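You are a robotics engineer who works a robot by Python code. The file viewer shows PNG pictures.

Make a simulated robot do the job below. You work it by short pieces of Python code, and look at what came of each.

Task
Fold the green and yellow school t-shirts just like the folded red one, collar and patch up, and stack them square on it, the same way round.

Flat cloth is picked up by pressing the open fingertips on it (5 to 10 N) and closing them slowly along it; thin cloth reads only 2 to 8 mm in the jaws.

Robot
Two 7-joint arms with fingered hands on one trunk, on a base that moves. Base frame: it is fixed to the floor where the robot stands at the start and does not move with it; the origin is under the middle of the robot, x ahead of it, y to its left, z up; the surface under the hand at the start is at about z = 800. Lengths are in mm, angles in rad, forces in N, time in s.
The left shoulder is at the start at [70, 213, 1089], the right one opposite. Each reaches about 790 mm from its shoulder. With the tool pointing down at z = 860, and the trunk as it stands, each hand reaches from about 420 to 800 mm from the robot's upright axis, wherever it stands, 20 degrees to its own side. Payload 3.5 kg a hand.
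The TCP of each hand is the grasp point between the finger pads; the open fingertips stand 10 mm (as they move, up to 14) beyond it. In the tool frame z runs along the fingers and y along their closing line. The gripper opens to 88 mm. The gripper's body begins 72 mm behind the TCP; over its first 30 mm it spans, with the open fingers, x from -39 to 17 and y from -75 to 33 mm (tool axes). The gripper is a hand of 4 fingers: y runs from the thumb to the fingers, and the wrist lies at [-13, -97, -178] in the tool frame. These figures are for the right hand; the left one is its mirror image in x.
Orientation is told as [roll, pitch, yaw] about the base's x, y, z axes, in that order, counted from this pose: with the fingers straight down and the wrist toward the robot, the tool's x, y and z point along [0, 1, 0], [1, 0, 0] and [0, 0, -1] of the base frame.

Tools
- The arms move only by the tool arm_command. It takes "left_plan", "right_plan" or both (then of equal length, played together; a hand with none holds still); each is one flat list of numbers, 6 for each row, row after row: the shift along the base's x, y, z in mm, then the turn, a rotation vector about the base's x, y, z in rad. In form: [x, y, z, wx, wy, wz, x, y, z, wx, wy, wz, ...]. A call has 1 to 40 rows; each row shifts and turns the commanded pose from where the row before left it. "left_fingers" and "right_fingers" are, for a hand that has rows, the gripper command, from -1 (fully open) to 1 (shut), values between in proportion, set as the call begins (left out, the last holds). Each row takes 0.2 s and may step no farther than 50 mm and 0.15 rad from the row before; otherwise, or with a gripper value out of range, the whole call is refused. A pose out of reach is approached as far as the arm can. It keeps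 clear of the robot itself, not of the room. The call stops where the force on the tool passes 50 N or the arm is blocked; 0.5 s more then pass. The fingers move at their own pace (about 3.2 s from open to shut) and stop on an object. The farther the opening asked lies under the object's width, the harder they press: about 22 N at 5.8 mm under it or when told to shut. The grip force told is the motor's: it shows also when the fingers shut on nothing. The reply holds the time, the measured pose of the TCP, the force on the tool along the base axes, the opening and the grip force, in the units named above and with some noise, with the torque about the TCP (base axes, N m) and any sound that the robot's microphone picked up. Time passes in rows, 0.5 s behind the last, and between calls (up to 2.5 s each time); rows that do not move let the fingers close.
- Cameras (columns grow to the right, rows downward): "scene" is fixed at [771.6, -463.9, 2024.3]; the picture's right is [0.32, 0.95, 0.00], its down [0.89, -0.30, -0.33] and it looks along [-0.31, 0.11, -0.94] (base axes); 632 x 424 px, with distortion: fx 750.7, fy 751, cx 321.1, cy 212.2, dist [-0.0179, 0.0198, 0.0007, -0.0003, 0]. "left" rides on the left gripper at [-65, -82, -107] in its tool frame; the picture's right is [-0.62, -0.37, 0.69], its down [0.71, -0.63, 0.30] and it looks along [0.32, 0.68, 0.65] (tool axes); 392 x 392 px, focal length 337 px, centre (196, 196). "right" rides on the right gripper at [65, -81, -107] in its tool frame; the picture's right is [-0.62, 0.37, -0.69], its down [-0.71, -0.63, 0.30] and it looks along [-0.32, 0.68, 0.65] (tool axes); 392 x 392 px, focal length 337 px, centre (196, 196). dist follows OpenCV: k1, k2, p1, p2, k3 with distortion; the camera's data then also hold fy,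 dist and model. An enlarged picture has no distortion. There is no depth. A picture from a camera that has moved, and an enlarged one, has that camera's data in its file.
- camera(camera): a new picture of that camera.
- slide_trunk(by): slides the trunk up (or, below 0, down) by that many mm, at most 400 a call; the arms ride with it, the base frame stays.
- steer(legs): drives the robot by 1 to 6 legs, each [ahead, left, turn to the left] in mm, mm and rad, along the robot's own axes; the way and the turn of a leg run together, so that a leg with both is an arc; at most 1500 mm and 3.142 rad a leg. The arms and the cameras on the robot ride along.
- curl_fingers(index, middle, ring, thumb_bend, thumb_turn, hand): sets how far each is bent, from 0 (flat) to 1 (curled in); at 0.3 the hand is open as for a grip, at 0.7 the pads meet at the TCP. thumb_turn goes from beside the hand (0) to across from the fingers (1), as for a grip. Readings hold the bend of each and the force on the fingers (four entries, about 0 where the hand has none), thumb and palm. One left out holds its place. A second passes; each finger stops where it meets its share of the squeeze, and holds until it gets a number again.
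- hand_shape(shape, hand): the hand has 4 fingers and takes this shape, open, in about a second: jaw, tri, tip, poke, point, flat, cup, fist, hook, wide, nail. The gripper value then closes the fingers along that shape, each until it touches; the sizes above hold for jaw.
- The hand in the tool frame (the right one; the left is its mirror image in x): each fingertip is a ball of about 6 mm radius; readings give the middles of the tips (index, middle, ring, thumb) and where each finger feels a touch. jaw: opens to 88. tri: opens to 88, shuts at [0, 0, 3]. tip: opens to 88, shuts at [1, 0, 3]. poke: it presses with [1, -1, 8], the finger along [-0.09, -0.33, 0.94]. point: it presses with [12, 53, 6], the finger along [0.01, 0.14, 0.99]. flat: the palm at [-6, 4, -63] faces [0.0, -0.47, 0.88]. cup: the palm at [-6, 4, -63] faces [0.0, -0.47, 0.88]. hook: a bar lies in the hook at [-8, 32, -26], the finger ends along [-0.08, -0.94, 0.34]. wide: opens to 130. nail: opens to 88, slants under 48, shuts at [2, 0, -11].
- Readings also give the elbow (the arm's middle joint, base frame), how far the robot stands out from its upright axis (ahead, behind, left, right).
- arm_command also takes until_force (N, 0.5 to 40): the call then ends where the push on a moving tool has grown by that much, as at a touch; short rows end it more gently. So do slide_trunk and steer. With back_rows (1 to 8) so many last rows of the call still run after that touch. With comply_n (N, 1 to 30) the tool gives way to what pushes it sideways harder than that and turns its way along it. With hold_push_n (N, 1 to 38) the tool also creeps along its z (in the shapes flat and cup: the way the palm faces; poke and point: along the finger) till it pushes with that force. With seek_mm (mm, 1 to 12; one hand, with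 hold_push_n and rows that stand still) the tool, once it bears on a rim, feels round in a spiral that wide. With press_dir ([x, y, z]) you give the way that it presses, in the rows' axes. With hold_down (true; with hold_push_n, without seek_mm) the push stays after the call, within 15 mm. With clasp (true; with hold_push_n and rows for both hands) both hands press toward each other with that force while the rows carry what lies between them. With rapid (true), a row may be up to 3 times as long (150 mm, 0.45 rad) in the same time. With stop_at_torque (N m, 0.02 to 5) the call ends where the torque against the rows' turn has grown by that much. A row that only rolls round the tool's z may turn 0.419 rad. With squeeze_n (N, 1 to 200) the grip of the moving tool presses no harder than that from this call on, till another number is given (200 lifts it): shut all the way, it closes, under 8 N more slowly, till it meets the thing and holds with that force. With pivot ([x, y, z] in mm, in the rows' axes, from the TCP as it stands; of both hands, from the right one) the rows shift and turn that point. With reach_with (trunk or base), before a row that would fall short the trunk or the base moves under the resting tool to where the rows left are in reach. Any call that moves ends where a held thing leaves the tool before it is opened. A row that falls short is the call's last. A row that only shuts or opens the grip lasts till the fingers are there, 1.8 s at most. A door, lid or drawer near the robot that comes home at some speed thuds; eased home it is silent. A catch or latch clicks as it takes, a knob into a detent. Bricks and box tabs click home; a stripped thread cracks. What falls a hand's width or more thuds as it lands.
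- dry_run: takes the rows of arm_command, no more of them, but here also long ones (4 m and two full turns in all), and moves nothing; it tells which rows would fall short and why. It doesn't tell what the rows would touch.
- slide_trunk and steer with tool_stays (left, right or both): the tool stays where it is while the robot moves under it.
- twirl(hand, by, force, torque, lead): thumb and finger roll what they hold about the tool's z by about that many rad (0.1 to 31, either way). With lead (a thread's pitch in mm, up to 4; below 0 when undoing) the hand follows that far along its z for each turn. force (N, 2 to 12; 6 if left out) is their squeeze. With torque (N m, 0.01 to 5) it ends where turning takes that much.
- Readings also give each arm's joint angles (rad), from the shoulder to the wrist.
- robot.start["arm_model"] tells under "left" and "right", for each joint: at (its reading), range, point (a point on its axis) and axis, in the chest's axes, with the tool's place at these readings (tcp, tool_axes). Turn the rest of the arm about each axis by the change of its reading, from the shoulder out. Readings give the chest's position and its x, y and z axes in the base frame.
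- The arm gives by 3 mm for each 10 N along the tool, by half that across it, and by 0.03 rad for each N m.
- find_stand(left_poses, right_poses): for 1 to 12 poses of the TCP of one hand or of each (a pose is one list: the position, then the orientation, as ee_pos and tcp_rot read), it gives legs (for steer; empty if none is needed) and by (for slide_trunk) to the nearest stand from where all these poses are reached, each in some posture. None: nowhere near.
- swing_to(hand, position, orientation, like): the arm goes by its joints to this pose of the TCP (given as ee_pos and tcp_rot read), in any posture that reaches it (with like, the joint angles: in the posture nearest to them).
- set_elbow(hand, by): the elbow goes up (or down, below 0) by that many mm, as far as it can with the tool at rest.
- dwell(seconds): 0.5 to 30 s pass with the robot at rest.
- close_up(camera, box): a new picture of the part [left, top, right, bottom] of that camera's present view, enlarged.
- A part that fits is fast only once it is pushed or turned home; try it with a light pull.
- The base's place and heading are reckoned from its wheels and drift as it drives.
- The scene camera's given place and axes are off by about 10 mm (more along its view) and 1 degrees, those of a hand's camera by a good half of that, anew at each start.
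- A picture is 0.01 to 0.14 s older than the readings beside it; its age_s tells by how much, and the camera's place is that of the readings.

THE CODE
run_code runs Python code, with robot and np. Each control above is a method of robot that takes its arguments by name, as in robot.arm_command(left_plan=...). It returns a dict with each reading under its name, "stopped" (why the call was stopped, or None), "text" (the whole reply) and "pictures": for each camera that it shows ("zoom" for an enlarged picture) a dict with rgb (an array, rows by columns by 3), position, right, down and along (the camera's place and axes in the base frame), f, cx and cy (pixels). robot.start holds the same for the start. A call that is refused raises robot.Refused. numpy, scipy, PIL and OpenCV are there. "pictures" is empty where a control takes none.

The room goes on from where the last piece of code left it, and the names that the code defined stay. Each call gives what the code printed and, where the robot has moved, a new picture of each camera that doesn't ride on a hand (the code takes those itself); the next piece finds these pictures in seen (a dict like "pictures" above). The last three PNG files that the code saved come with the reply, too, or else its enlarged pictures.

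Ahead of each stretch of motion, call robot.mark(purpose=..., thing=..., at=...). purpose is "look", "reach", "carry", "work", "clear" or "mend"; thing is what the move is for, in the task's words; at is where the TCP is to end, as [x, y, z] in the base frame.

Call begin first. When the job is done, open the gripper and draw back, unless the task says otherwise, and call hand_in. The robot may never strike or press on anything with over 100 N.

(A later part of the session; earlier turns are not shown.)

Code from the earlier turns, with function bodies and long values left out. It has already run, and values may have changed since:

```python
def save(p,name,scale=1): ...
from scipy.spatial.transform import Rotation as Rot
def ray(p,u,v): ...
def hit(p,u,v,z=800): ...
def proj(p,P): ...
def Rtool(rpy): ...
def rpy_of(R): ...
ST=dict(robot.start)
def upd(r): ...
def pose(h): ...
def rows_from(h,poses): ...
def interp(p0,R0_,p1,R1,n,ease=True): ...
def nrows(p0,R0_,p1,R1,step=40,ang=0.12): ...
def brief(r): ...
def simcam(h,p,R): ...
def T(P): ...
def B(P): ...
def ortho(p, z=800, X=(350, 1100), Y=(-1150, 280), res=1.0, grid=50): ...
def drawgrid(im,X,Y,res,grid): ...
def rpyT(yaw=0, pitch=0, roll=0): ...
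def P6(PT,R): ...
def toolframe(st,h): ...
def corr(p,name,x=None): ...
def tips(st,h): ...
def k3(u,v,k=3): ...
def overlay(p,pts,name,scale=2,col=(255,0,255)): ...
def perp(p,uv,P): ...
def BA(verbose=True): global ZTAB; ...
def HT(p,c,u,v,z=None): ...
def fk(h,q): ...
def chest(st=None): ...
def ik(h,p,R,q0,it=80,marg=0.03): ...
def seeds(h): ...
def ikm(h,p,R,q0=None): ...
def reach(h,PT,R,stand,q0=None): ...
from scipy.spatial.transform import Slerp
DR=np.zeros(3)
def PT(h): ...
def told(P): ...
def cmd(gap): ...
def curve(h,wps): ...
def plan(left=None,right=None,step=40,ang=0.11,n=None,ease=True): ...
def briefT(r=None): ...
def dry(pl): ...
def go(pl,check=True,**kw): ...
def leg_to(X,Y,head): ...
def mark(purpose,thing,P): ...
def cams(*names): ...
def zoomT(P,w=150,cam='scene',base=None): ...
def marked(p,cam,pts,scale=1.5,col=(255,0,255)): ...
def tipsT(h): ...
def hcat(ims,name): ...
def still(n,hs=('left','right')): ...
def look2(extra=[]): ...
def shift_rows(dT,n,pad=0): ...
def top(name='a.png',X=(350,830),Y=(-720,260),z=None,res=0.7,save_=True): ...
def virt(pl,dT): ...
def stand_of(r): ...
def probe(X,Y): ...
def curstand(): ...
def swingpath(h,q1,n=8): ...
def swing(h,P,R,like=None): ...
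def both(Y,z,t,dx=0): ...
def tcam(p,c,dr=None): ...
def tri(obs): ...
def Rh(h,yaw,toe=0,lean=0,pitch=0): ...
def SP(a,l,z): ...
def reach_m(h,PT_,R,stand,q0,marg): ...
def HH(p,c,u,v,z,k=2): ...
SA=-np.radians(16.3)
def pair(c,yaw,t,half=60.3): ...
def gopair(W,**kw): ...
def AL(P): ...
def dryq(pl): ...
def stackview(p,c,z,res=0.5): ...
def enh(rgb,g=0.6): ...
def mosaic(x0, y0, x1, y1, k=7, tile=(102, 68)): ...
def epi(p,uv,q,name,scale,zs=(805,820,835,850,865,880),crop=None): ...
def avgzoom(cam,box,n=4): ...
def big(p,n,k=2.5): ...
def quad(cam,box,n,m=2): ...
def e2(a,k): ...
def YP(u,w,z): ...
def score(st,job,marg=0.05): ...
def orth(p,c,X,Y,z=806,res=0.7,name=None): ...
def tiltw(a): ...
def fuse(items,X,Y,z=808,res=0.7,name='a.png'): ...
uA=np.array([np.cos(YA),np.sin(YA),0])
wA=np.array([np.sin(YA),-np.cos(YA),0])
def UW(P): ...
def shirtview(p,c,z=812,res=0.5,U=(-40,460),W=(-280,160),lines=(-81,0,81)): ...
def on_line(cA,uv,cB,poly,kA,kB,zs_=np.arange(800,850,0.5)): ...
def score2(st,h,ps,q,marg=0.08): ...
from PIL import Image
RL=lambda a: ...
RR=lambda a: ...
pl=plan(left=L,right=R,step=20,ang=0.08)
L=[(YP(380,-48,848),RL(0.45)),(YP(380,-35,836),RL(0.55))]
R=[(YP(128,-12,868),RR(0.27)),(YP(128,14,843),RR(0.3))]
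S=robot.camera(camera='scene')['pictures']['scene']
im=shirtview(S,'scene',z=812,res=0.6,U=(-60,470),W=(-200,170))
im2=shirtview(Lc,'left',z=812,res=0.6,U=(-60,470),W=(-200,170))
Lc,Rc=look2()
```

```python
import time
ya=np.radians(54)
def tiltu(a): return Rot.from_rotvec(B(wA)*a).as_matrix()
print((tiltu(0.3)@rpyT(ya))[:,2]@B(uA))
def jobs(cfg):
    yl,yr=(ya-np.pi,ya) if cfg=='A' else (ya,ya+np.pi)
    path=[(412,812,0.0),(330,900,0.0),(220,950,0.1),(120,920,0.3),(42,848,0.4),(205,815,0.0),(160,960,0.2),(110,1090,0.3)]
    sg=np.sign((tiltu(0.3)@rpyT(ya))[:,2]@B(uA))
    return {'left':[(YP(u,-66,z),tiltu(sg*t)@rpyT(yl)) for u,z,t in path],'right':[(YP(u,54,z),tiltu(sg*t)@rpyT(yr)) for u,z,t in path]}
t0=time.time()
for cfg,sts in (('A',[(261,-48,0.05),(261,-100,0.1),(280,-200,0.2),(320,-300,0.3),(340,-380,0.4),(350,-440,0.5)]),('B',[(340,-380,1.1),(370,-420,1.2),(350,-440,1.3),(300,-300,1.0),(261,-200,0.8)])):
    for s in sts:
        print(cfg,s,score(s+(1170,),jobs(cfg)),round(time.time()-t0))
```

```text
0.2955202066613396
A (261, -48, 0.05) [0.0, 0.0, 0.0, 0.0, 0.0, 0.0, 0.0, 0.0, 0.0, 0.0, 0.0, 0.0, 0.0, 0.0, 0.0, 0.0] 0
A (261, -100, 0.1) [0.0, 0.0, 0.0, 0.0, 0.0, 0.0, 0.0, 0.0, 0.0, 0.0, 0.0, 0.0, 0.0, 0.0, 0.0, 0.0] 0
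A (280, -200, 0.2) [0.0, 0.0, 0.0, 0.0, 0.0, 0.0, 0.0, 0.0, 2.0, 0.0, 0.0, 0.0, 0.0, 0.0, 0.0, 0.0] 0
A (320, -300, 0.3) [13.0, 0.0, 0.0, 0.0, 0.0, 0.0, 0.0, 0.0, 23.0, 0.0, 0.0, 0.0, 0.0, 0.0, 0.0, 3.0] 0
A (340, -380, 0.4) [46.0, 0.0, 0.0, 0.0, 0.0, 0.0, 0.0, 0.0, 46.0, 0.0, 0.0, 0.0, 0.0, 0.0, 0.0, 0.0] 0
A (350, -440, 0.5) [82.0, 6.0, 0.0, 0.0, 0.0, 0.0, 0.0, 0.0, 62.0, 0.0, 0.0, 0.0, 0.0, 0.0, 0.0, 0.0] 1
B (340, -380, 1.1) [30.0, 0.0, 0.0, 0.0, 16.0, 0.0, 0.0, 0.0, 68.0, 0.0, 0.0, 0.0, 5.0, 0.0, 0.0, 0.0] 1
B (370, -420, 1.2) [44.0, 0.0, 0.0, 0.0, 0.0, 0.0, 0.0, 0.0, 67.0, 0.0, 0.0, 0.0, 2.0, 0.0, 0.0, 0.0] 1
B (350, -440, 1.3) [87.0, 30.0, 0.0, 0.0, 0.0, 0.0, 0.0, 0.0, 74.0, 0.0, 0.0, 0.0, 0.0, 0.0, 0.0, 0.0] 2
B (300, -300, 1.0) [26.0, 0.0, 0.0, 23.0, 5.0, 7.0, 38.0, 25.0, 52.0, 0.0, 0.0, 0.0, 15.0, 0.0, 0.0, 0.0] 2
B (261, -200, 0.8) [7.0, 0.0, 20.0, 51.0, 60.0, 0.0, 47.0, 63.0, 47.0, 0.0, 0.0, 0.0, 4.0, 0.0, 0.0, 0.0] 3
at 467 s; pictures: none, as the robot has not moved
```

```python
def pairA(c,yaw,t,half=57):
    l=np.array([-np.sin(yaw),np.cos(yaw),0]);c=np.array(c,float)
    return (c+half*l,rpyT(yaw-np.pi,t)),(c-half*l,rpyT(yaw,-t))
st=curstand()
qL=np.array(ST['left_joint angles']);qR=np.array(ST['right_joint angles'])
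def turnpath(P0,P1,y0,y1,t0,t1,n=6):
    return [(P0+(P1-P0)*s,tiltw(t0+(t1-t0)*s)@rpyT(y0+(y1-y0)*s)) for s in np.linspace(0,1,n+1)[1:]]
J=jobs('A')
oL,qL1=score2(st,'left',turnpath(PT('left')+[0,0,50],YP(412,-66,860),-0.63,ya-np.pi,0.55,0),qL);print(oL,qL1.round(2))
oR,qR1=score2(st,'right',turnpath(PT('right')+[0,0,50],YP(412,54,860),2.2,ya,0.3,0),qR);print(oR,qR1.round(2))
for h,q in(('left',qL1),('right',qR1)):
    for P,R in J[h]:
        o,q=score2(st,h,[(P,R)],q);print(h,UW(P),o,q.round(2))
    if h=='left': qL2=q
    else: qR2=q
print([ (j['range']) for j in robot.start['arm_model']['left']['joints']] if 'joints' in robot.start['arm_model']['left'] else robot.start['arm_model']['left'].keys())
LD=[(250,1110),(243,1075),(218,1055),(175,1043),(140,1030),(100,1013),(60,980),(30,937),(12,901),(-1,886),(-18,886)]
for s in [(327,-496,-0.64),(339,-458,-0.64),(339,-458,-0.4),(320,-500,-0.8),(339,-458,-0.2)]:
    W=[pairA(SP(a,0,z),SA,0.7) for a,z in LD]
    oL,q1=score2(s+(1200,),'left',[W[0][0]]*3+[w[0] for w in W],qL2);oR,q2=score2(s+(1200,),'right',[W[0][1]]*3+[w[1] for w in W],qR2)
    print(s,oL[2:],oR[2:],q1.round(2),q2.round(2))
```

```text
[0.0, 0.0, 0.0, 0.0, 0.0, 0.0] [ 1.77  0.23  0.52  1.03  0.17 -1.21 -2.38]
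[0.0, 0.0, 0.0, 0.0, 0.0, 0.0] [ 1.51  0.02  1.28  0.87  0.66 -0.13 -1.5 ]
left [412. -66. 812.] [0.0] [ 1.63  0.19  0.51  0.9   0.14 -1.2  -2.4 ]
left [330. -66. 900.] [0.0] [ 1.94  0.25  0.64  1.39  0.23 -1.   -2.25]
left [220. -66. 950.] [0.0] [ 2.11  0.16  0.84  1.7   0.32 -0.76 -1.99]
left [120. -66. 920.] [0.0] [ 2.12 -0.16  0.96  1.75  0.43 -0.52 -1.75]
left [ 42. -66. 848.] [1.0] [ 1.39 -0.32  1.54  1.41  1.35  0.04 -2.1 ]
left [205. -66. 815.] [0.0] [ 1.29  0.23  1.59  1.35  1.2  -0.33 -2.7 ]
left [160. -66. 960.] [0.0] [ 1.6   0.11  1.72  1.61  1.39 -0.33 -2.25]
left [ 110.  -66. 1090.] [0.0] [ 2.03 -0.07  1.73  1.51  1.39 -0.65 -2.06]
right [412.  54. 812.] [0.0] [ 1.41 -0.03  1.23  0.74  0.57 -0.15 -1.55]
right [330.  54. 900.] [0.0] [ 1.61  0.38  1.35  1.43  0.74  0.04 -1.4 ]
right [220.  54. 950.] [0.0] [ 1.69  0.84  1.4   1.96  0.73  0.11 -1.38]
right [120.  54. 920.] [0.0] [ 1.5   1.33  1.34  2.22  0.38  0.09 -1.74]
right [ 42.  54. 848.] [0.0] [ 1.25  1.52  1.16  2.14 -0.   -0.13 -2.1 ]
right [205.  54. 815.] [0.0] [ 1.43  0.76  1.28  1.79  0.55  0.21 -1.59]
right [160.  54. 960.] [0.0] [ 1.67  1.13  1.41  2.17  0.64  0.11 -1.48]
right [ 110.   54. 1090.] [0.0] [ 1.96  1.35  1.58  2.28  0.85 -0.19 -1.32]
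dict_keys(['at', 'range', 'point', 'axis', 'slides', 'tcp', 'tool_axes'])
(327, -496, -0.64) [0.0, 0.0, 0.0, 0.0, 0.0, 0.0, 0.0, 0.0, 0.0, 0.0, 0.0, 0.0] [0.0, 0.0, 0.0, 0.0, 0.0, 0.0, 0.0, 0.0, 0.0, 0.0, 0.0, 0.0] [ 2.31 -0.06  0.04  2.28  0.02  0.02 -2.71] [ 1.5  -0.15  0.81  1.9   0.21  1.65 -0.64]
(339, -458, -0.64) [0.0, 0.0, 0.0, 0.0, 0.0, 0.0, 0.0, 0.0, 0.0, 0.0, 0.0, 0.0] [0.0, 0.0, 0.0, 0.0, 0.0, 0.0, 0.0, 0.0, 0.0, 0.0, 0.0, 0.0] [ 2.29 -0.07  0.2   2.21  0.13 -0.04 -2.62] [ 1.63 -0.16  0.61  1.98 -0.05  1.63 -0.67]
(339, -458, -0.4) [10.0, 10.0, 0.0, 0.0, 0.0, 0.0, 0.0, 0.0, 0.0, 0.0, 0.0, 0.0] [0.0, 0.0, 0.0, 0.0, 0.0, 0.0, 0.0, 0.0, 0.0, 0.0, 0.0, 0.0] [ 2.29 -0.31  0.3   2.    0.06 -0.2  -2.61] [ 1.53  0.14  0.72  2.12  0.28  1.82 -0.48]
(320, -500, -0.8) [0.0, 0.0, 0.0, 0.0, 0.0, 0.0, 0.0, 0.0, 0.0, 0.0, 0.0, 0.0] [45.0, 45.0, 39.0, 17.0, 0.0, 0.0, 0.0, 0.0, 0.0, 0.0, 0.0, 1.0] [ 2.32  0.06 -0.16  2.38 -0.06  0.12 -2.78] [ 1.53 -0.32  0.75  1.77 -0.06  1.51 -0.86]
(339, -458, -0.2) [49.0, 49.0, 41.0, 26.0, 5.0, 4.0, 30.0, 57.0, 76.0, 85.0, 91.0, 102.0] [0.0, 0.0, 0.0, 0.0, 0.0, 0.0, 0.0, 0.0, 0.0, 0.0, 0.0, 5.0] [ 1.35 -0.32  0.02  0.11 -1.39 -1.59 -1.49] [ 1.6   0.23  0.5   2.24 -0.    1.93 -0.52]
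at 467 s; pictures: none, as the robot has not moved
```

```python
Ls=turnpath(PT('left')+[0,0,50],YP(412,-66,860),-0.63,ya-np.pi,0.55,0,4)+J['left']
Rs=turnpath(PT('right')+[0,0,50],YP(412,54,860),2.2,ya,0.3,0,4)+J['right']
def dens(W,n=3):
    out=[W[0]]
    for (P0,R0),(P1,R1) in zip(W[:-1],W[1:]):
        sl=Slerp([0,1],Rot.from_matrix([R0,R1]))
        for s in np.arange(1,n+1)/n: out.append((P0+(P1-P0)*s,sl(s).as_matrix()))
    return out
from scipy.spatial.transform import Slerp
pl={'left_plan':rows_from('left',[(told(P),R) for P,R in dens(Ls)]),'right_plan':rows_from('right',[(told(P),R) for P,R in dens(Rs)])}
print(len(pl['left_plan'])//6);print(robot.dry_run(**pl)['text'])
```

```text
34
every row is in reach
left fingertips at the last pose, as now bent (base frame): [[521.0, -295.0, 1081.0], [531.0, -307.0, 1081.0], [538.0, -318.0, 1082.0], [557.0, -274.0, 1093.0]]
right fingertips at the last pose, as now bent (base frame): [[628.0, -365.0, 1093.0], [637.0, -376.0, 1093.0], [645.0, -388.0, 1096.0], [599.0, -395.0, 1081.0]]
at 467 s; pictures: scene
```

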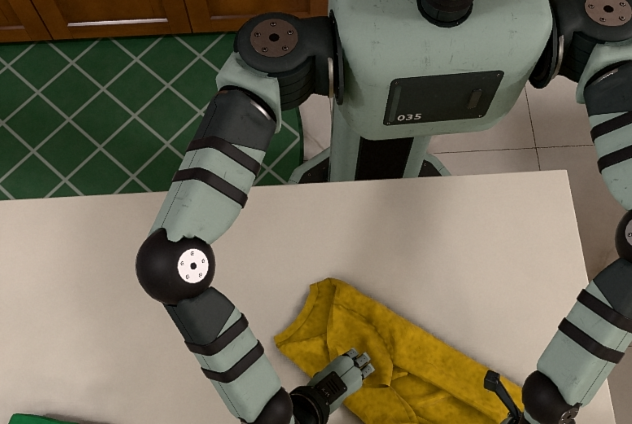

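```python
RLh=rpyT(ya-np.pi);RRh=rpyT(ya)
L=[(YP(381,-18,852),tiltw(0.5)@rpyT(-0.68)),(YP(392,-45,890),tiltw(0.25)@rpyT(-1.3)),(YP(412,-70,880),RLh)]
R=[(YP(132,38,860),tiltw(0.28)@rpyT(2.15)),(YP(250,58,905),tiltw(0.12)@rpyT(1.6)),(YP(408,54,880),RRh)]
mark('reach','yellow t-shirt hem corners',YP(408,54,880))
go(plan(left=L,right=R,step=32,ang=0.12))
Lc,Rc=look2()
S=robot.camera(camera='scene')['pictures']['scene']
Image.fromarray(np.hstack([shirtview(p,c,z=812,res=0.6,U=(-40,470),W=(-140,140)) for p,c in((S,'scene'),(Lc,'left'),(Rc,'right'))])).save('a.png')
```

```text
t 471.2 stopped None base [261. -48.] 0.049 chest z 1172.2
  left [770.5 117.1 879.8] rpy [-0.   0.  -2.2] F [ 0.1  0.2 -0.2] gap 30.4 g 0.0 ff [0.0, 0.0, 0.1, 0.1, 0.0, 0.1] q [ 1.86  0.27  0.52  1.14  0.2  -1.18 -2.38]
  right [869.2  39.4 879.6] rpy [ 0.   -0.    0.94] F [-0.3  0.1  0.9] gap 31.5 g 0.1 ff [0.0, 0.0, 0.0, 0.0, 0.0, 0.0] q [ 1.57  0.08  1.28  0.99  0.67 -0.11 -1.45]
at 471 s; pictures: scene, b.png, a.png
```

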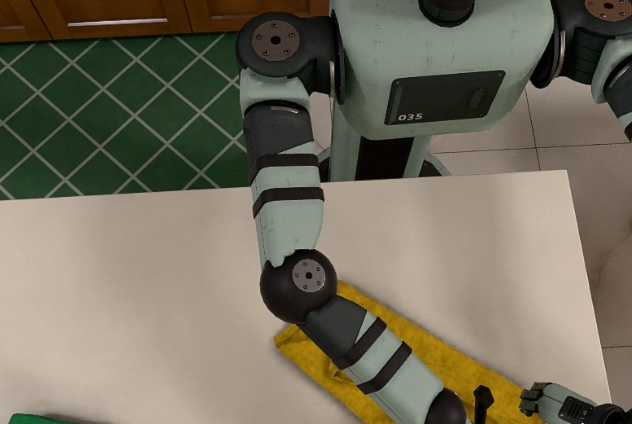

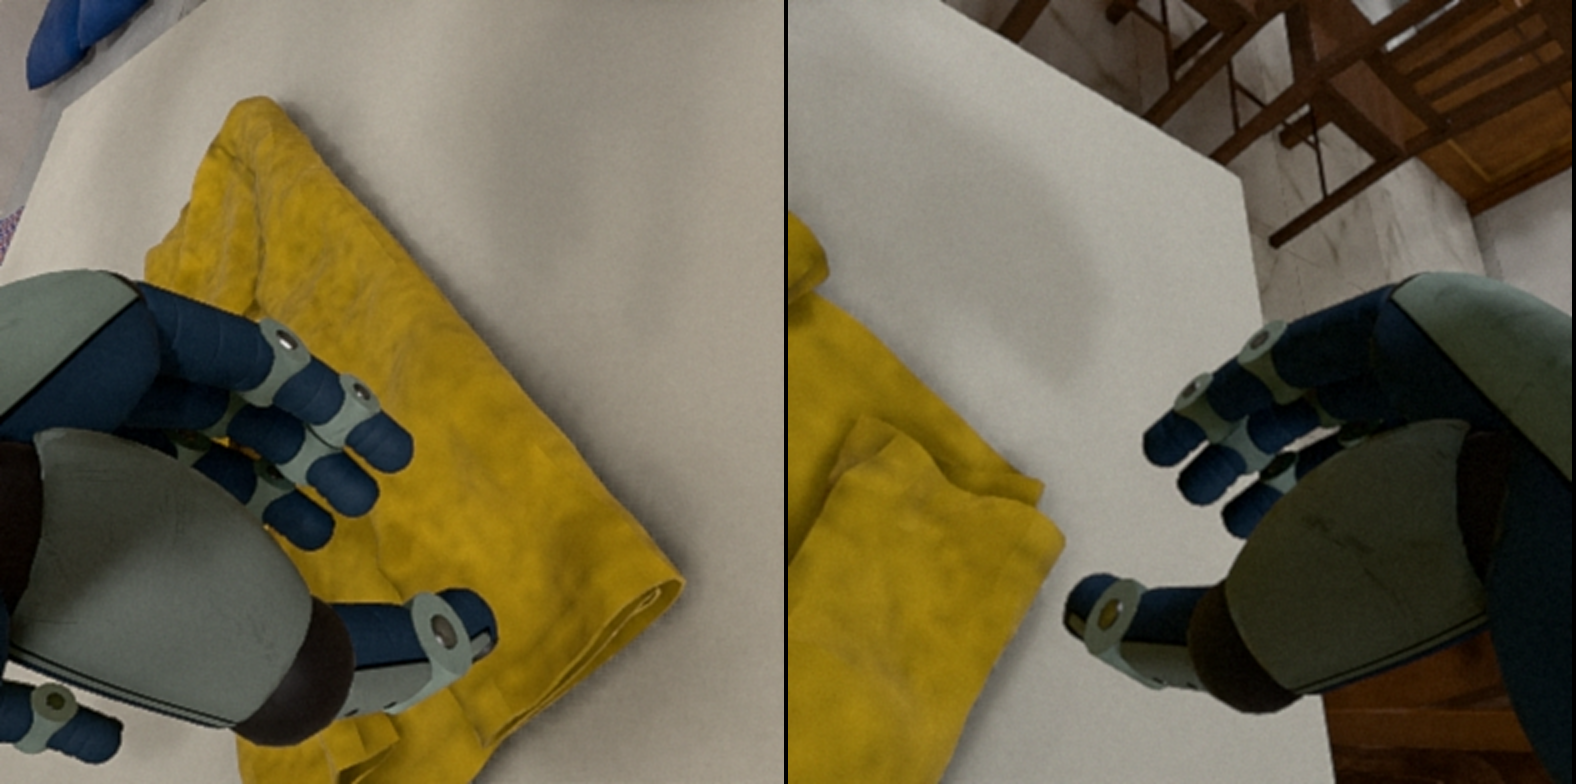

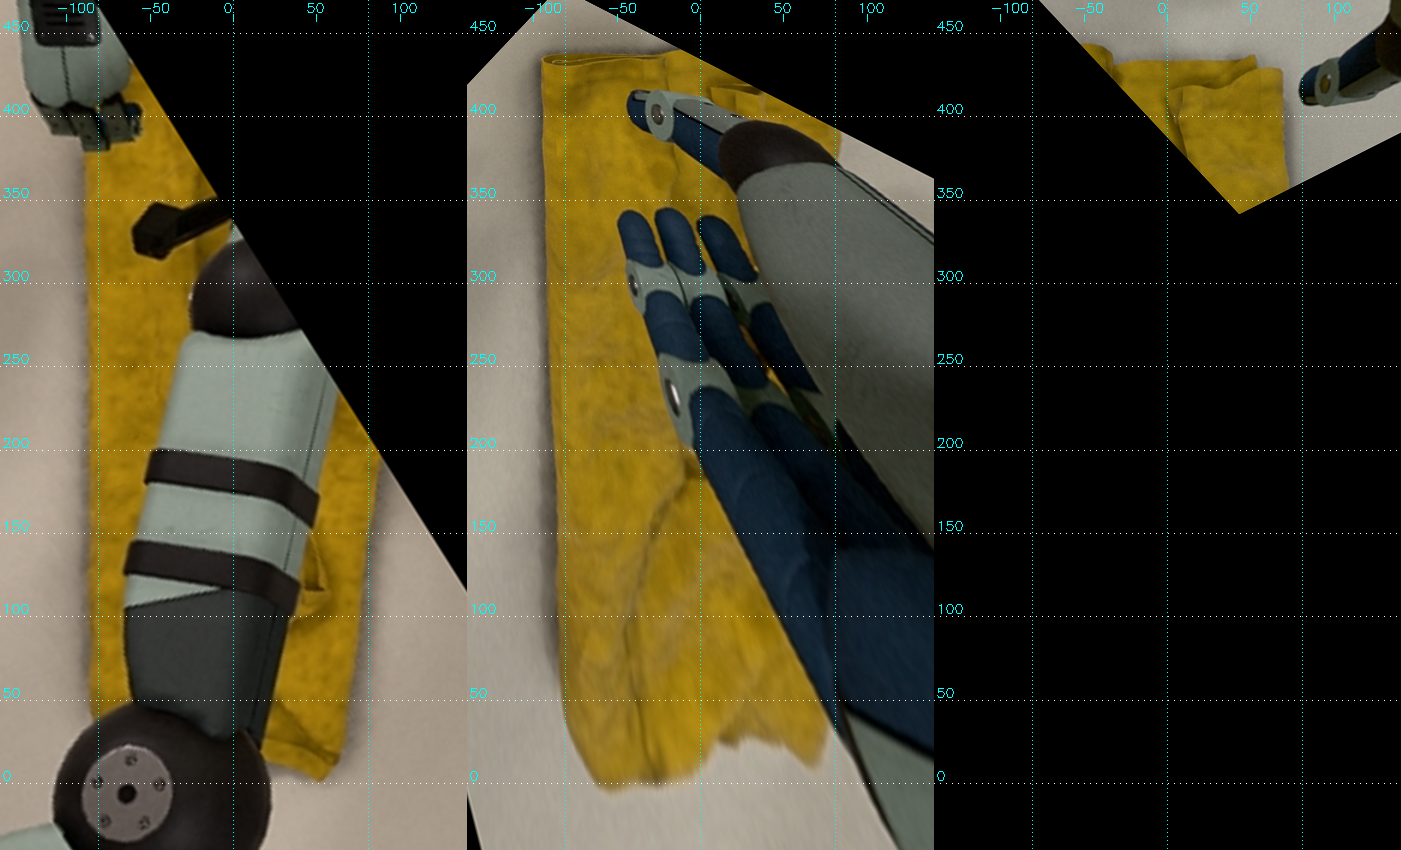

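```python
for nm,p,c,pts in (('L',Lc,'left',[((684,583),812),((672,612),803),((660,585),816),((490,748),812),((535,712),804),((560,428),812)]),('R',Rc,'right',[((1044-788,483),804),((1064-788,540),814),((1030-788,508),816),((948-788,487),818),((862-788,416),820),((820-788,295),804),((985-788,670),812)])):
    for (u,v),z in pts: print(nm,(u,v),UW(HH(p,c,u,v,z)+DR),UW(HH(p,c,u,v,z+6)+DR))
print([UW(p) for p in tipsT('left')]);print([UW(p) for p in tipsT('right')])
a=robot.close_up(camera='left',box=[190,230,370,392])['pictures']['zoom']['rgb']
b=robot.close_up(camera='right',box=[0,130,180,310])['pictures']['zoom']['rgb']
hcat([np.array(Image.fromarray(a).resize((780,702))),np.array(Image.fromarray(b).resize((702,702)))],'b.png')
```

```text
L (684, 583) [435.5 -96.4 812. ] [437.5 -97.9 818. ]
L (672, 612) [436.1 -87.  803. ] [438.  -88.8 809. ]
L (660, 585) [433.7 -92.5 816. ] [435.8 -94.1 822. ]
L (490, 748) [436.9 -24.7 812. ] [438.9 -28.7 818. ]
L (535, 712) [434.4 -38.2 804. ] [436.4 -41.6 810. ]
L (560, 428) [378.9 -96.6 812. ] [382.9 -98.1 818. ]
R (256, 483) [442.7  53.1 804. ] [439.  51. 810.]
R (276, 540) [426.8  65.5 814. ] [423.4  62.9 820. ]
R (242, 508) [425.7  49.8 816. ] [422.3  47.6 822. ]
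R (160, 487) [412.3  26.3 818. ] [409.3  25.  824. ]
R (74, 416) [410.1  -2.5 820. ] [407.1  -2.8 826. ]
R (32, 295) [436.4 -33.  804. ] [432.8 -32.3 810. ]
R (197, 670) [383.8  66.6 812. ] [381.9  64.  818. ]
[array([391.6, -75.6, 876.8]), array([392.2, -60.9, 876.9]), array([392.1, -48.1, 879. ]), array([435.5, -70.6, 876.9])]
[array([428.8,  49.3, 877.5]), array([429.6,  63.7, 876.6]), array([429.3,  77.2, 880.1]), array([386.8,  54.7, 878.1])]
at 471 s; pictures: b.png
```

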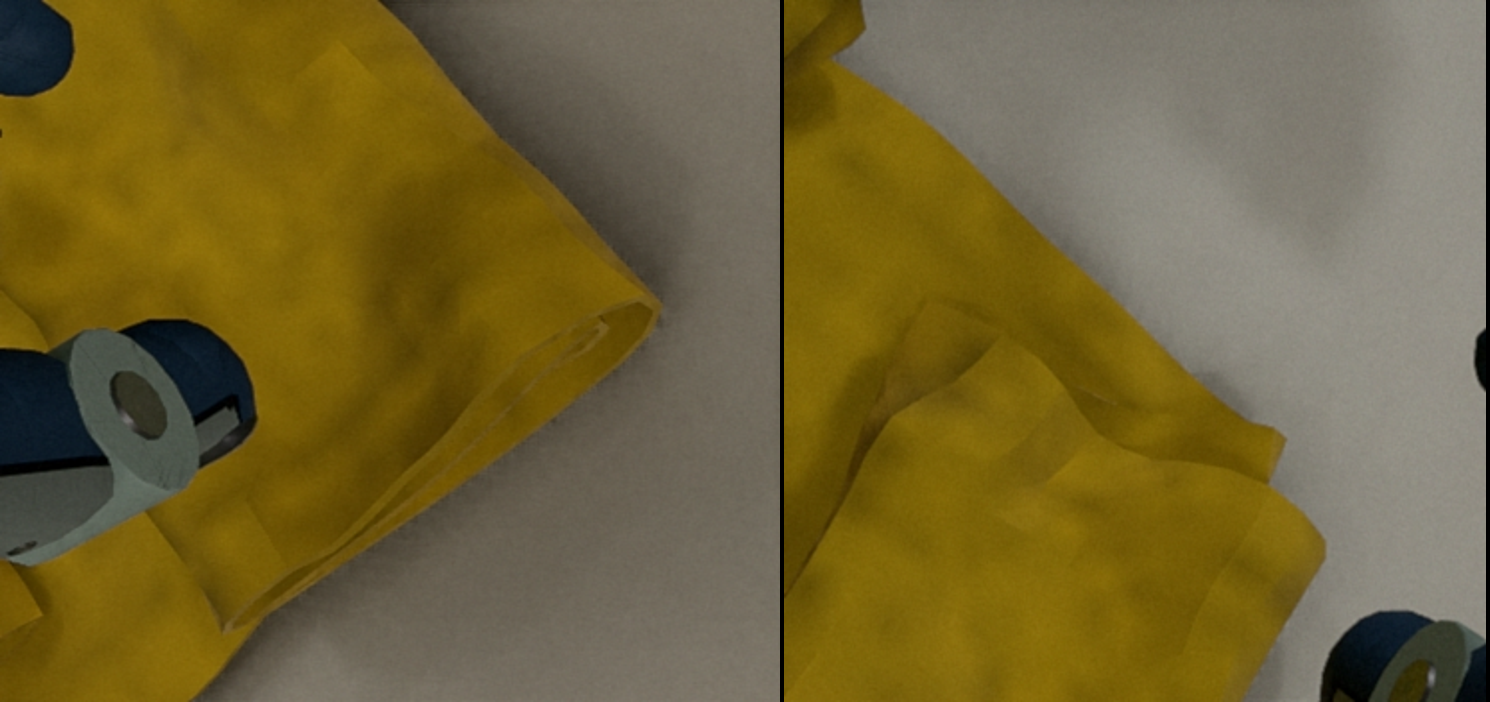

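```python
mark('reach','yellow t-shirt hem corners',YP(419,43,819))
go(plan(left=[(YP(422,-73,845),None),(YP(423,-73,819),None)],right=[(YP(418,44,845),None),(YP(419,43,820),None)],step=18),left_fingers=cmd(34),right_fingers=cmd(47))
go(still(6),check=False,hold_push_n=7)
print([UW(p) for p in tipsT('left')]);print([UW(p) for p in tipsT('right')])
Lc,Rc=look2()
```

```text
t 472.8 stopped None base [261. -48.] 0.049 chest z 1172.2
  left [773.8 126.7 819.1] rpy [-0.   0.  -2.2] F [-0.1  0.1 -0.1] gap 33.8 g 0.0 ff [0.1, 0.1, 0.0, 0.0, 0.0, 0.0] q [ 1.68  0.24  0.49  0.98  0.13 -1.18 -2.4 ]
  right [865.3  55.1 820.1] rpy [ 0.   -0.01  0.95] F [-0.3 -0.2  0.7] gap 46.0 g 0.0 ff [0.0, 0.0, 0.0, 0.1, 0.1, 0.0] q [ 1.45 -0.02  1.21  0.84  0.56 -0.12 -1.48]
t 474.5 stopped None base [261. -48.] 0.049 chest z 1172.2
  left [774.  125.7 811.6] rpy [-0.   -0.01 -2.2 ] F [0.3 0.2 7.9] gap 32.9 g 0.0 ff [0.1, 0.0, 0.0, 0.0, 0.0, 0.0] q [ 1.65  0.22  0.49  0.93  0.12 -1.2  -2.4 ]
  right [865.5  55.5 814.5] rpy [ 0.   -0.    0.94] F [ 0.8 -0.3  8.7] gap 48.1 g 0.1 ff [0.1, 0.0, 0.0, 0.0, 0.0, 0.1] q [ 1.44 -0.04  1.2   0.8   0.55 -0.13 -1.48]
[array([400.3, -78.1, 807.3]), array([400.1, -64.6, 808.3]), array([399.8, -49.7, 810.5]), array([446.2, -72.9, 809.8])]
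[array([448.2,  37.1, 811.4]), array([448.2,  50.9, 812.3]), array([449.4,  65.3, 814.5]), array([389.6,  41.5, 812.2])]
at 475 s; pictures: scene, b.png
```

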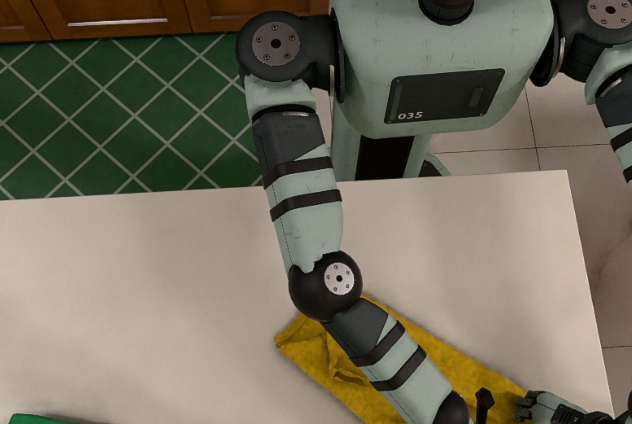

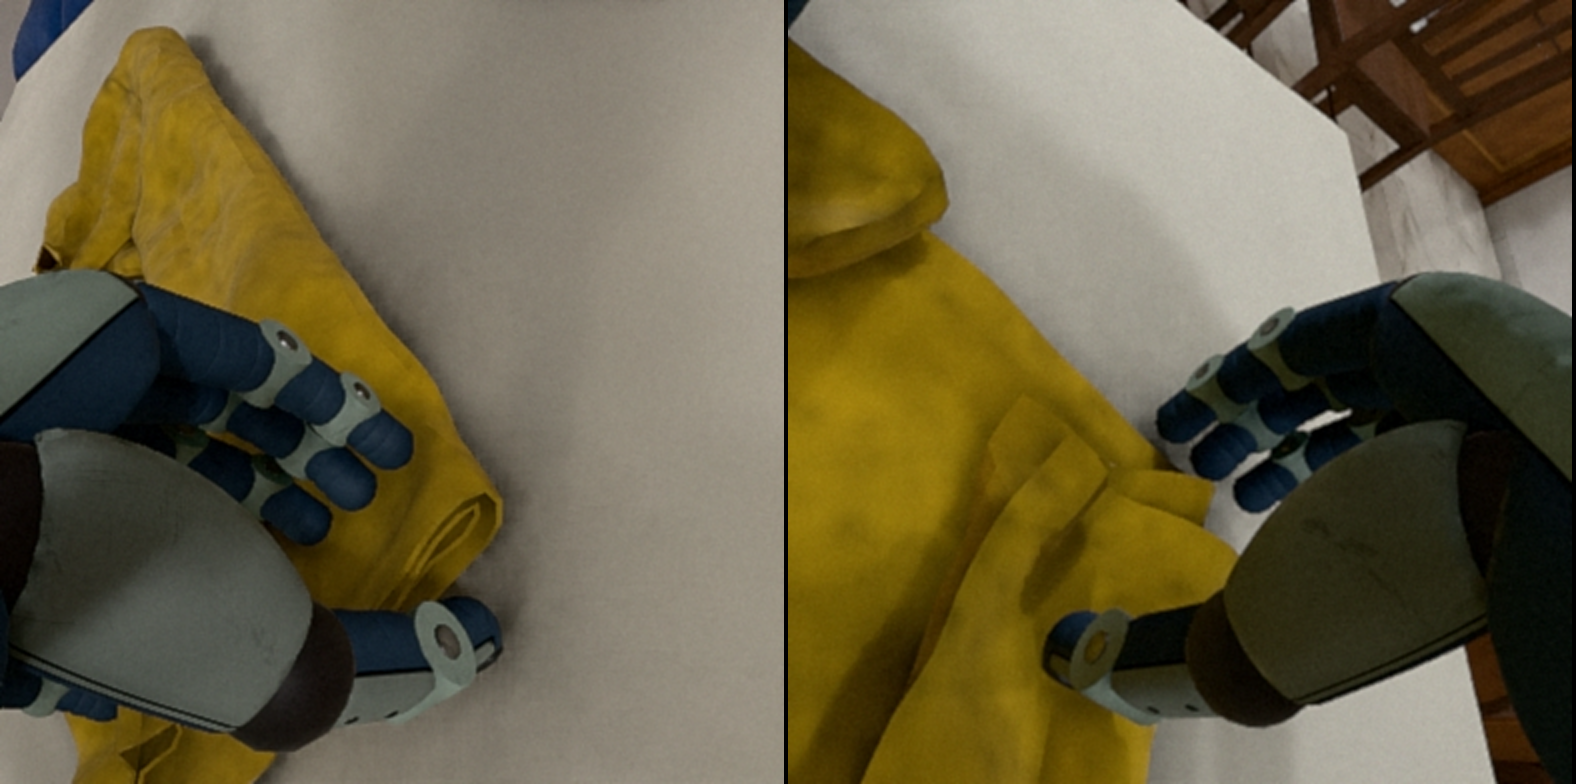

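```python
rv=Rot.from_matrix(rpyT(ya,0.07)@rpyT(ya).T).as_rotvec()
rowsR=[float(x) for x in ([0,0,0]+list(rv/2))*2]+[0.]*6
go({'left_plan':[0.]*18,'right_plan':rowsR},check=False,hold_push_n=7)
print([UW(p) for p in tipsT('right')])
go({'left_plan':shift_rows(-uA*10,6,6),'right_plan':shift_rows(-uA*14,6,6)},check=False,hold_push_n=7,left_fingers=1,right_fingers=1)
print(UW(PT('left')),UW(PT('right')))
Lc,Rc=look2()
```

```text
t 475.7 stopped None base [261. -48.] 0.047 chest z 1172.1
  left [773.8 126.1 811.5] rpy [ 0.  -0.  -2.2] F [0.8 0.6 6.8] gap 34.0 g 0.0 ff [0.1, 0.0, 0.1, 0.1, 0.0, 0.0] q [ 1.65  0.23  0.49  0.94  0.12 -1.19 -2.4 ]
  right [866.   55.8 813.3] rpy [-0.    0.06  0.94] F [-0.  -0.6  5.7] gap 46.5 g 0.0 ff [2.5, 1.9, 0.1, 0.1, 0.1, 0.0] q [ 1.44 -0.12  1.16  0.66  0.62 -0.21 -1.48]
[array([448.5,  37.3, 808.3]), array([448.6,  51.1, 809.3]), array([449.9,  65.5, 811.4]), array([389. ,  41.9, 814.2])]
t 478.6 stopped None base [261. -48.] 0.047 chest z 1172.1
  left [769.3 116.7 812.7] rpy [ 0.   0.  -2.2] F [ 1.4 -1.4  7.5] gap 0.0 g 21.8 ff [0.0, 0.1, 0.1, 0.0, 0.1, 0.0] q [ 1.67  0.23  0.5   1.    0.12 -1.15 -2.39]
  right [857.4  43.8 813.9] rpy [-0.    0.07  0.94] F [-1.3 -0.2  6.5] gap 0.0 g 22.1 ff [0.0, 0.1, 0.0, 0.1, 0.1, 0.0] q [ 1.46 -0.04  1.18  0.81  0.62 -0.14 -1.46]
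[412.2 -71.7 812.7] [405.1  42.4 813.9]
at 479 s; pictures: scene, b.png
```

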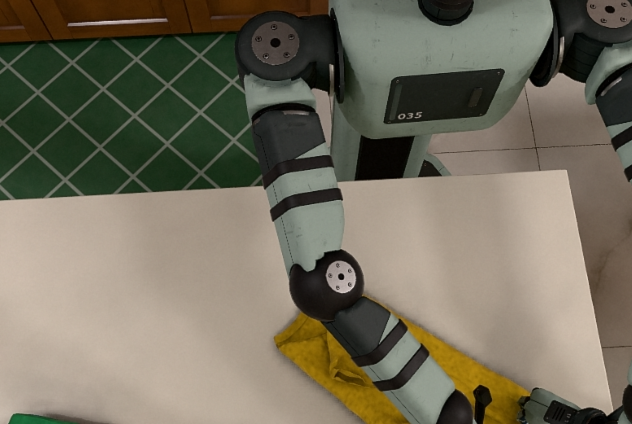

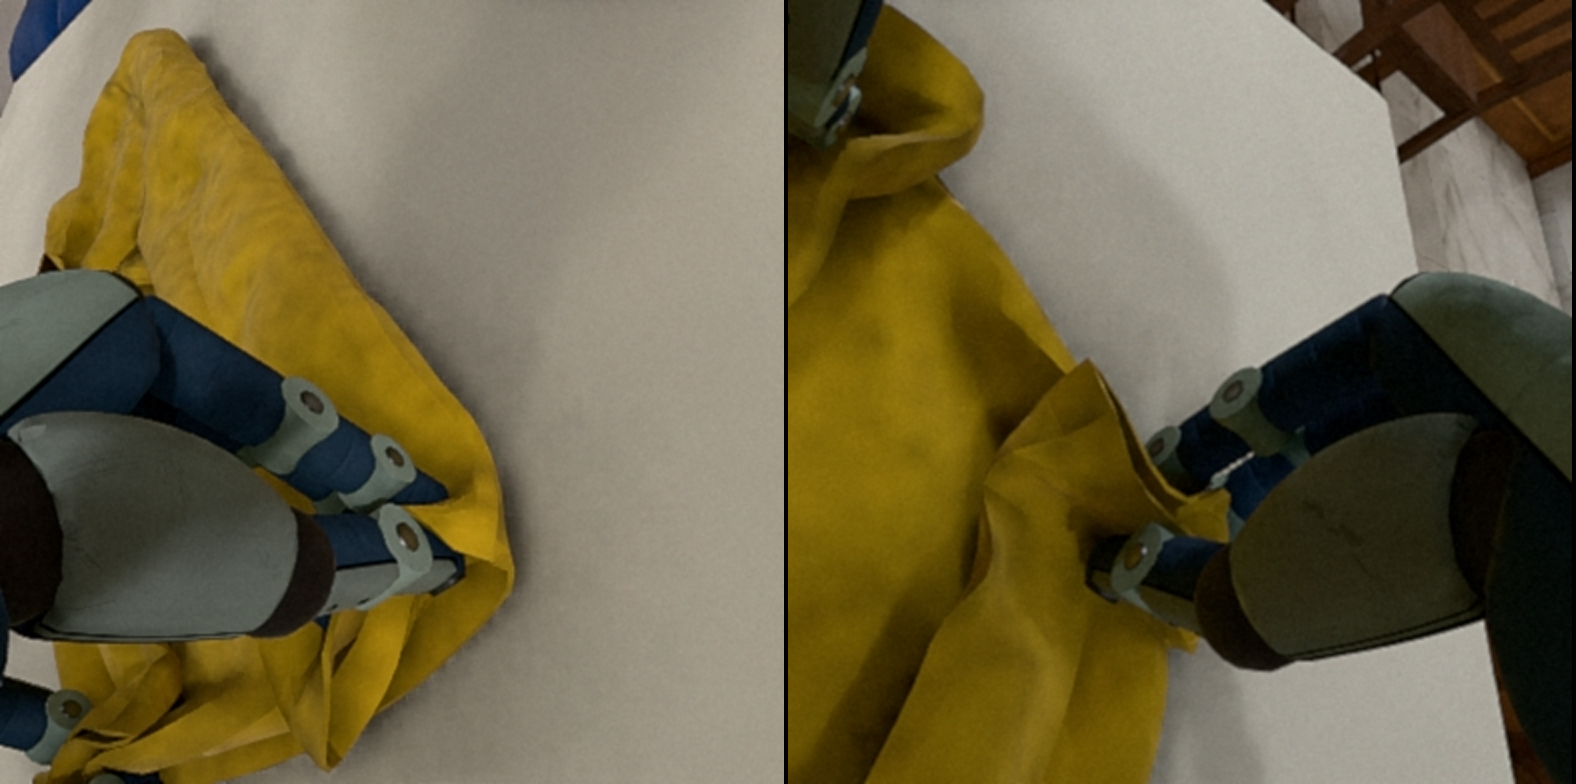

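```python
def hp(u,z,t,dw=0):
    return (YP(u+3.5,-71.5+dw,z),tiltu(t)@RLh),(YP(u-3.5,42.5+dw,z),tiltu(t)@RRh)
mark('work','yellow t-shirt hem',YP(330,42,915))
gopair([hp(404,842,0.0),hp(380,880,0.0),hp(335,915,0.0)],step=22)
Lc,Rc=look2()
```

```text
t 481.6 stopped None base [261. -48.] 0.047 chest z 1173.4
  left [724.8  56.6 911.1] rpy [-0.01 -0.01 -2.2 ] F [-0.2  0.  -0.6] gap 0.0 g 21.8 ff [0.1, 0.0, 0.1, 0.0, 0.0, 0.1] q [ 2.    0.27  0.6   1.44  0.18 -1.01 -2.21]
  right [813.7 -15.6 911.9] rpy [0.   0.   0.95] F [-0.   0.1  0.2] gap 0.0 g 22.0 ff [0.0, 0.1, 0.0, 0.0, 0.0, 0.0] q [ 1.68  0.38  1.3   1.51  0.72  0.04 -1.32]
at 482 s; pictures: scene, b.png
```

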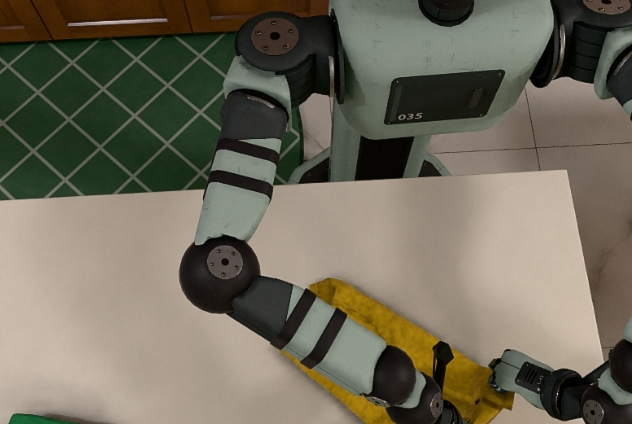

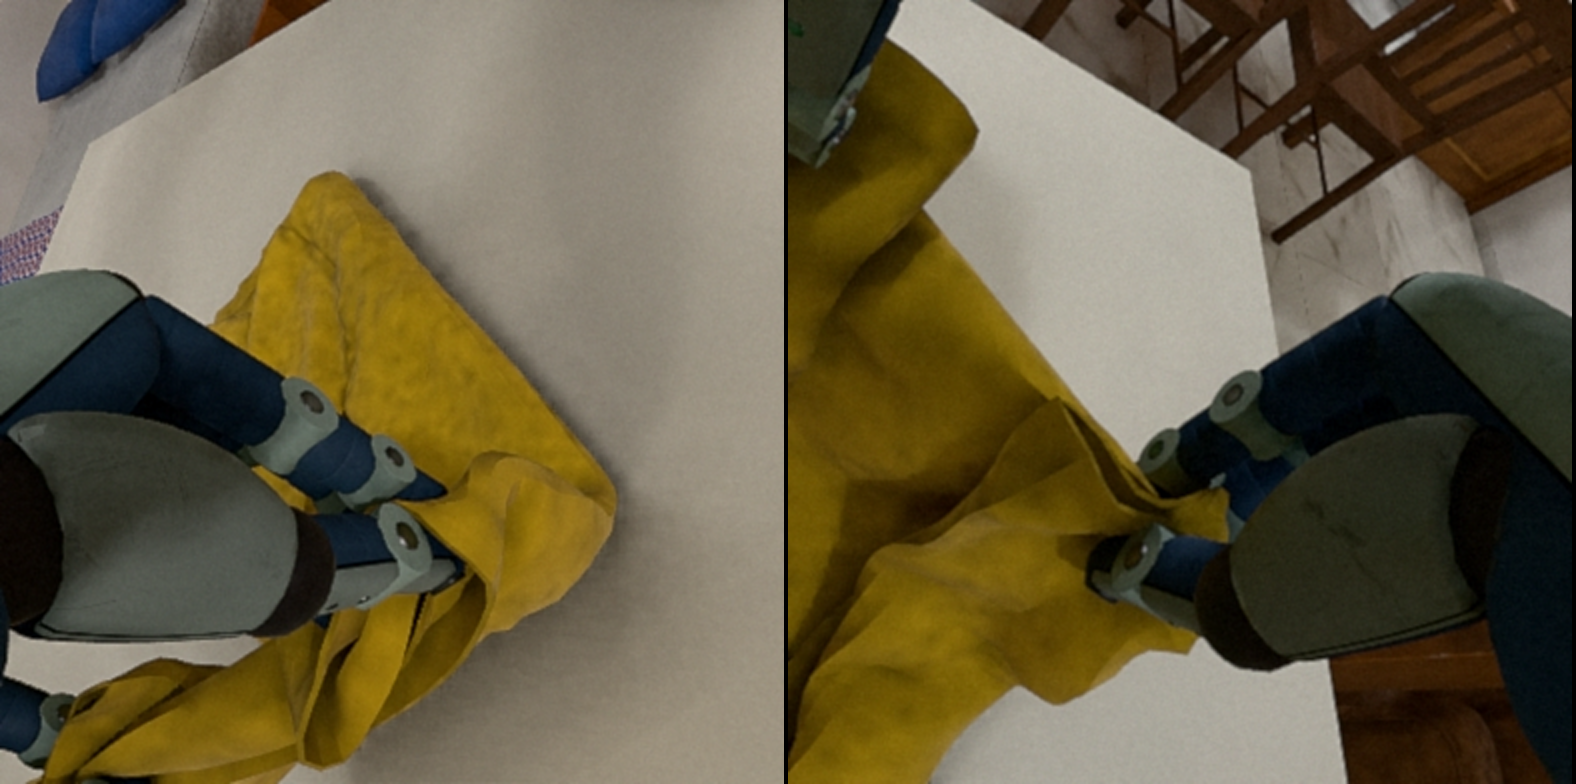

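```python
mark('work','yellow t-shirt hem',YP(80,42,885))
gopair([hp(275,944,0.05),hp(205,950,0.12),hp(135,925,0.25),hp(85,888,0.35)],step=26)
Lc,Rc=look2()
S=robot.camera(camera='scene')['pictures']['scene']
Image.fromarray(np.hstack([shirtview(p,c,z=815,res=0.5,U=(-40,300),W=(-130,130)) for p,c in((S,'scene'),(Lc,'left'),(Rc,'right'))])).save('a.png')
```

```text
t 485.5 stopped None base [261. -48.] 0.047 chest z 1171.8
  left [ 579.2 -145.   888.2] rpy [ 0.    0.35 -2.2 ] F [-0.2  0.4  0. ] gap 0.0 g 22.1 ff [0.1, 0.1, 0.0, 0.0, 0.0, 0.0] q [ 2.11 -0.3   0.94  1.75  0.4  -0.42 -1.65]
  right [ 666.9 -218.6  887.2] rpy [ 0.   -0.35  0.94] F [0.2 0.1 0.8] gap 0.0 g 22.5 ff [0.0, 0.0, 0.0, 0.0, 0.0, 0.0] q [ 1.49  1.46  1.13  2.26  0.18  0.05 -1.94]
at 486 s; pictures: scene, b.png, a.png
```

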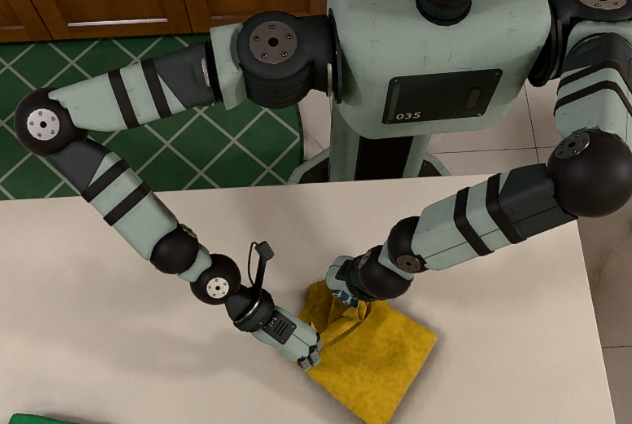

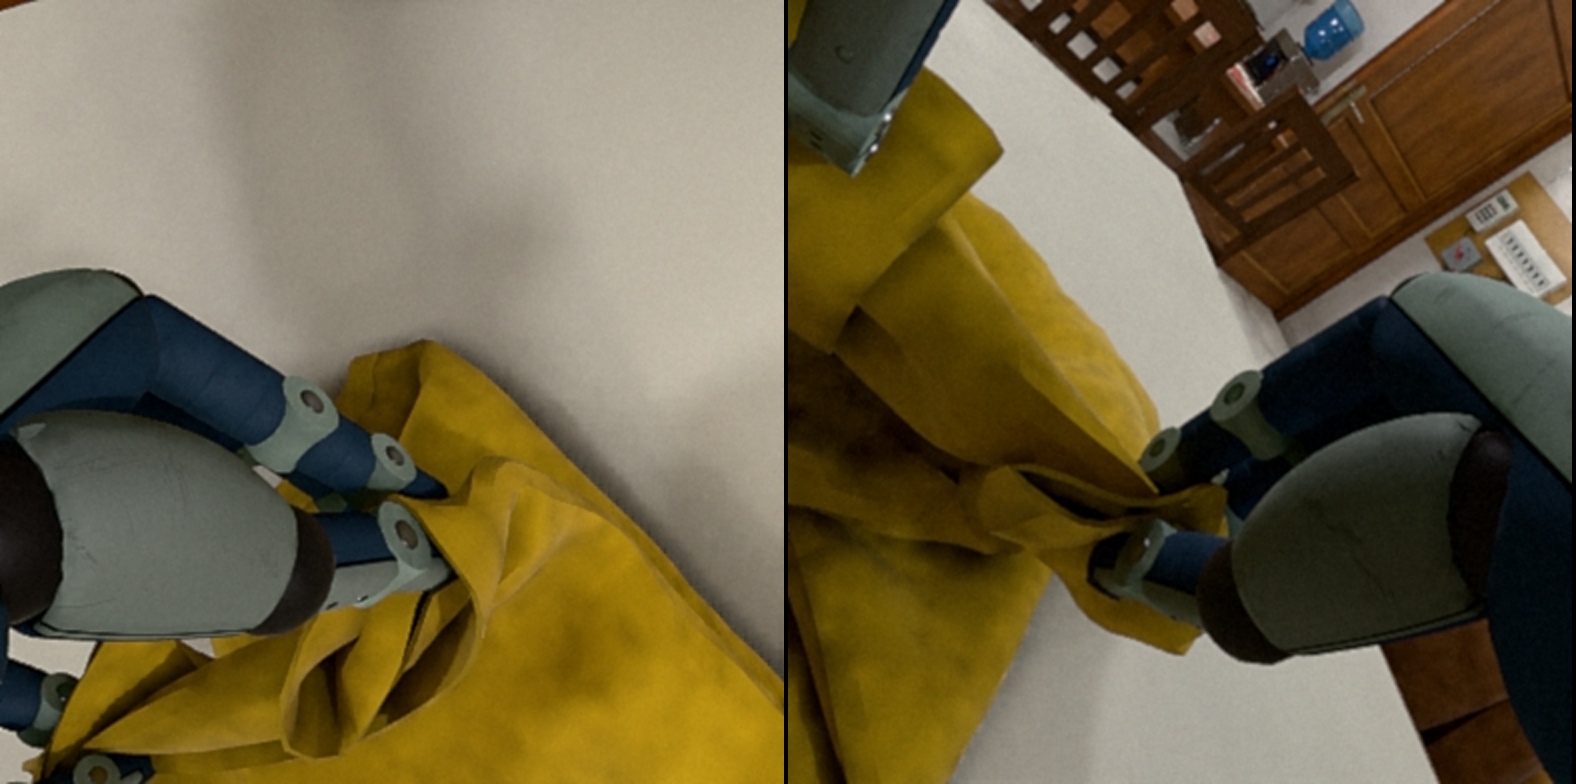

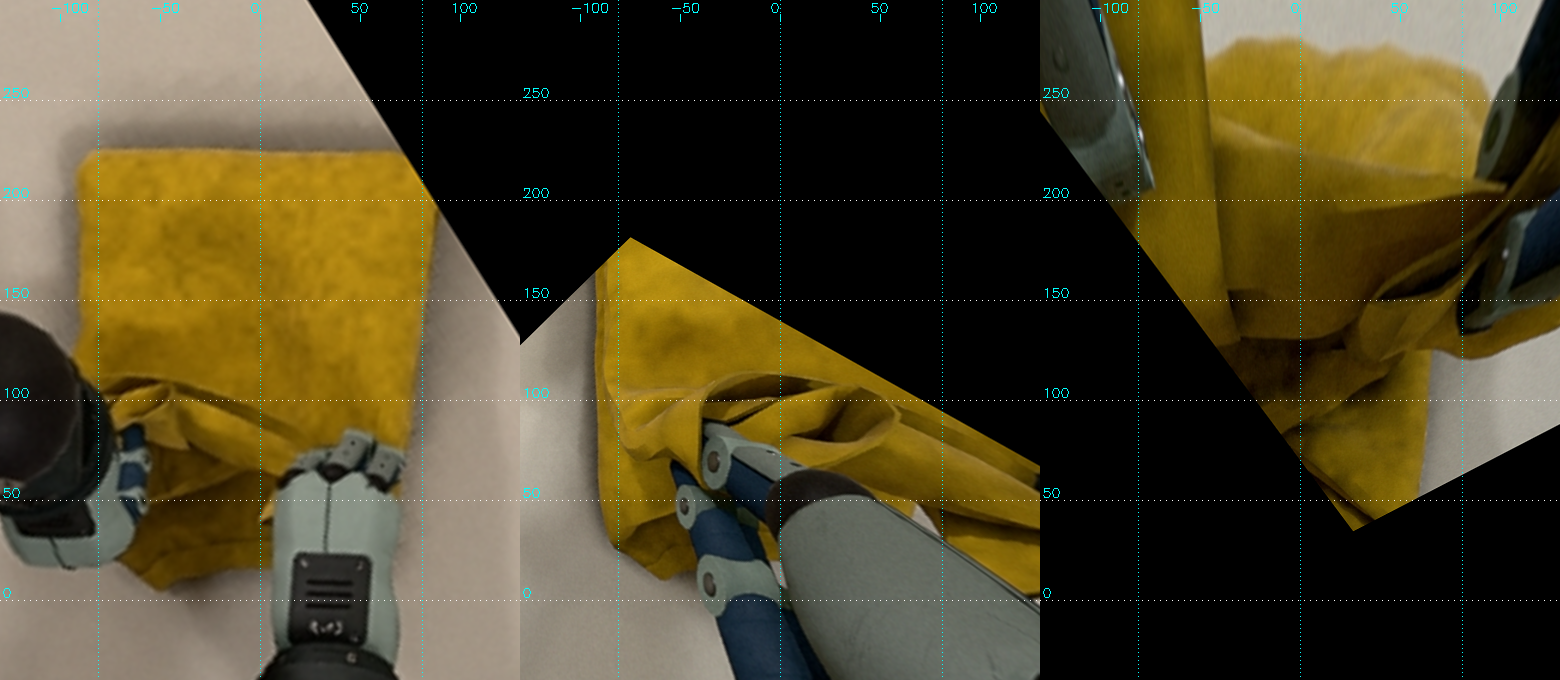

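```python
mark('work','yellow t-shirt hem',YP(45,42,848))
gopair([hp(62,866,0.4),hp(46,848,0.45)],step=13)
Lc,Rc=look2()
S=robot.camera(camera='scene')['pictures']['scene']
Image.fromarray(np.hstack([shirtview(p,c,z=815,res=0.5,U=(-40,300),W=(-130,130)) for p,c in((S,'scene'),(Lc,'left'),(Rc,'right'))])).save('a.png')
```

```text
t 487.9 stopped None base [261. -48.] 0.049 chest z 1171.3
  left [ 556.6 -176.4  848.7] rpy [ 0.    0.45 -2.2 ] F [-0.1  0.1  0.3] gap 0.0 g 22.0 ff [0.0, 0.0, 0.0, 0.1, 0.0, 0.1] q [ 1.68 -0.36  1.27  1.54  1.04 -0.17 -1.88]
  right [ 645.1 -249.5  849. ] rpy [-0.   -0.45  0.94] F [ 0.3 -0.1  0.5] gap 0.0 g 22.0 ff [0.1, 0.0, 0.1, 0.1, 0.0, 0.0] q [ 1.35  1.53  0.99  2.17 -0.1  -0.13 -2.14]
at 488 s; pictures: scene, b.png, a.png
```

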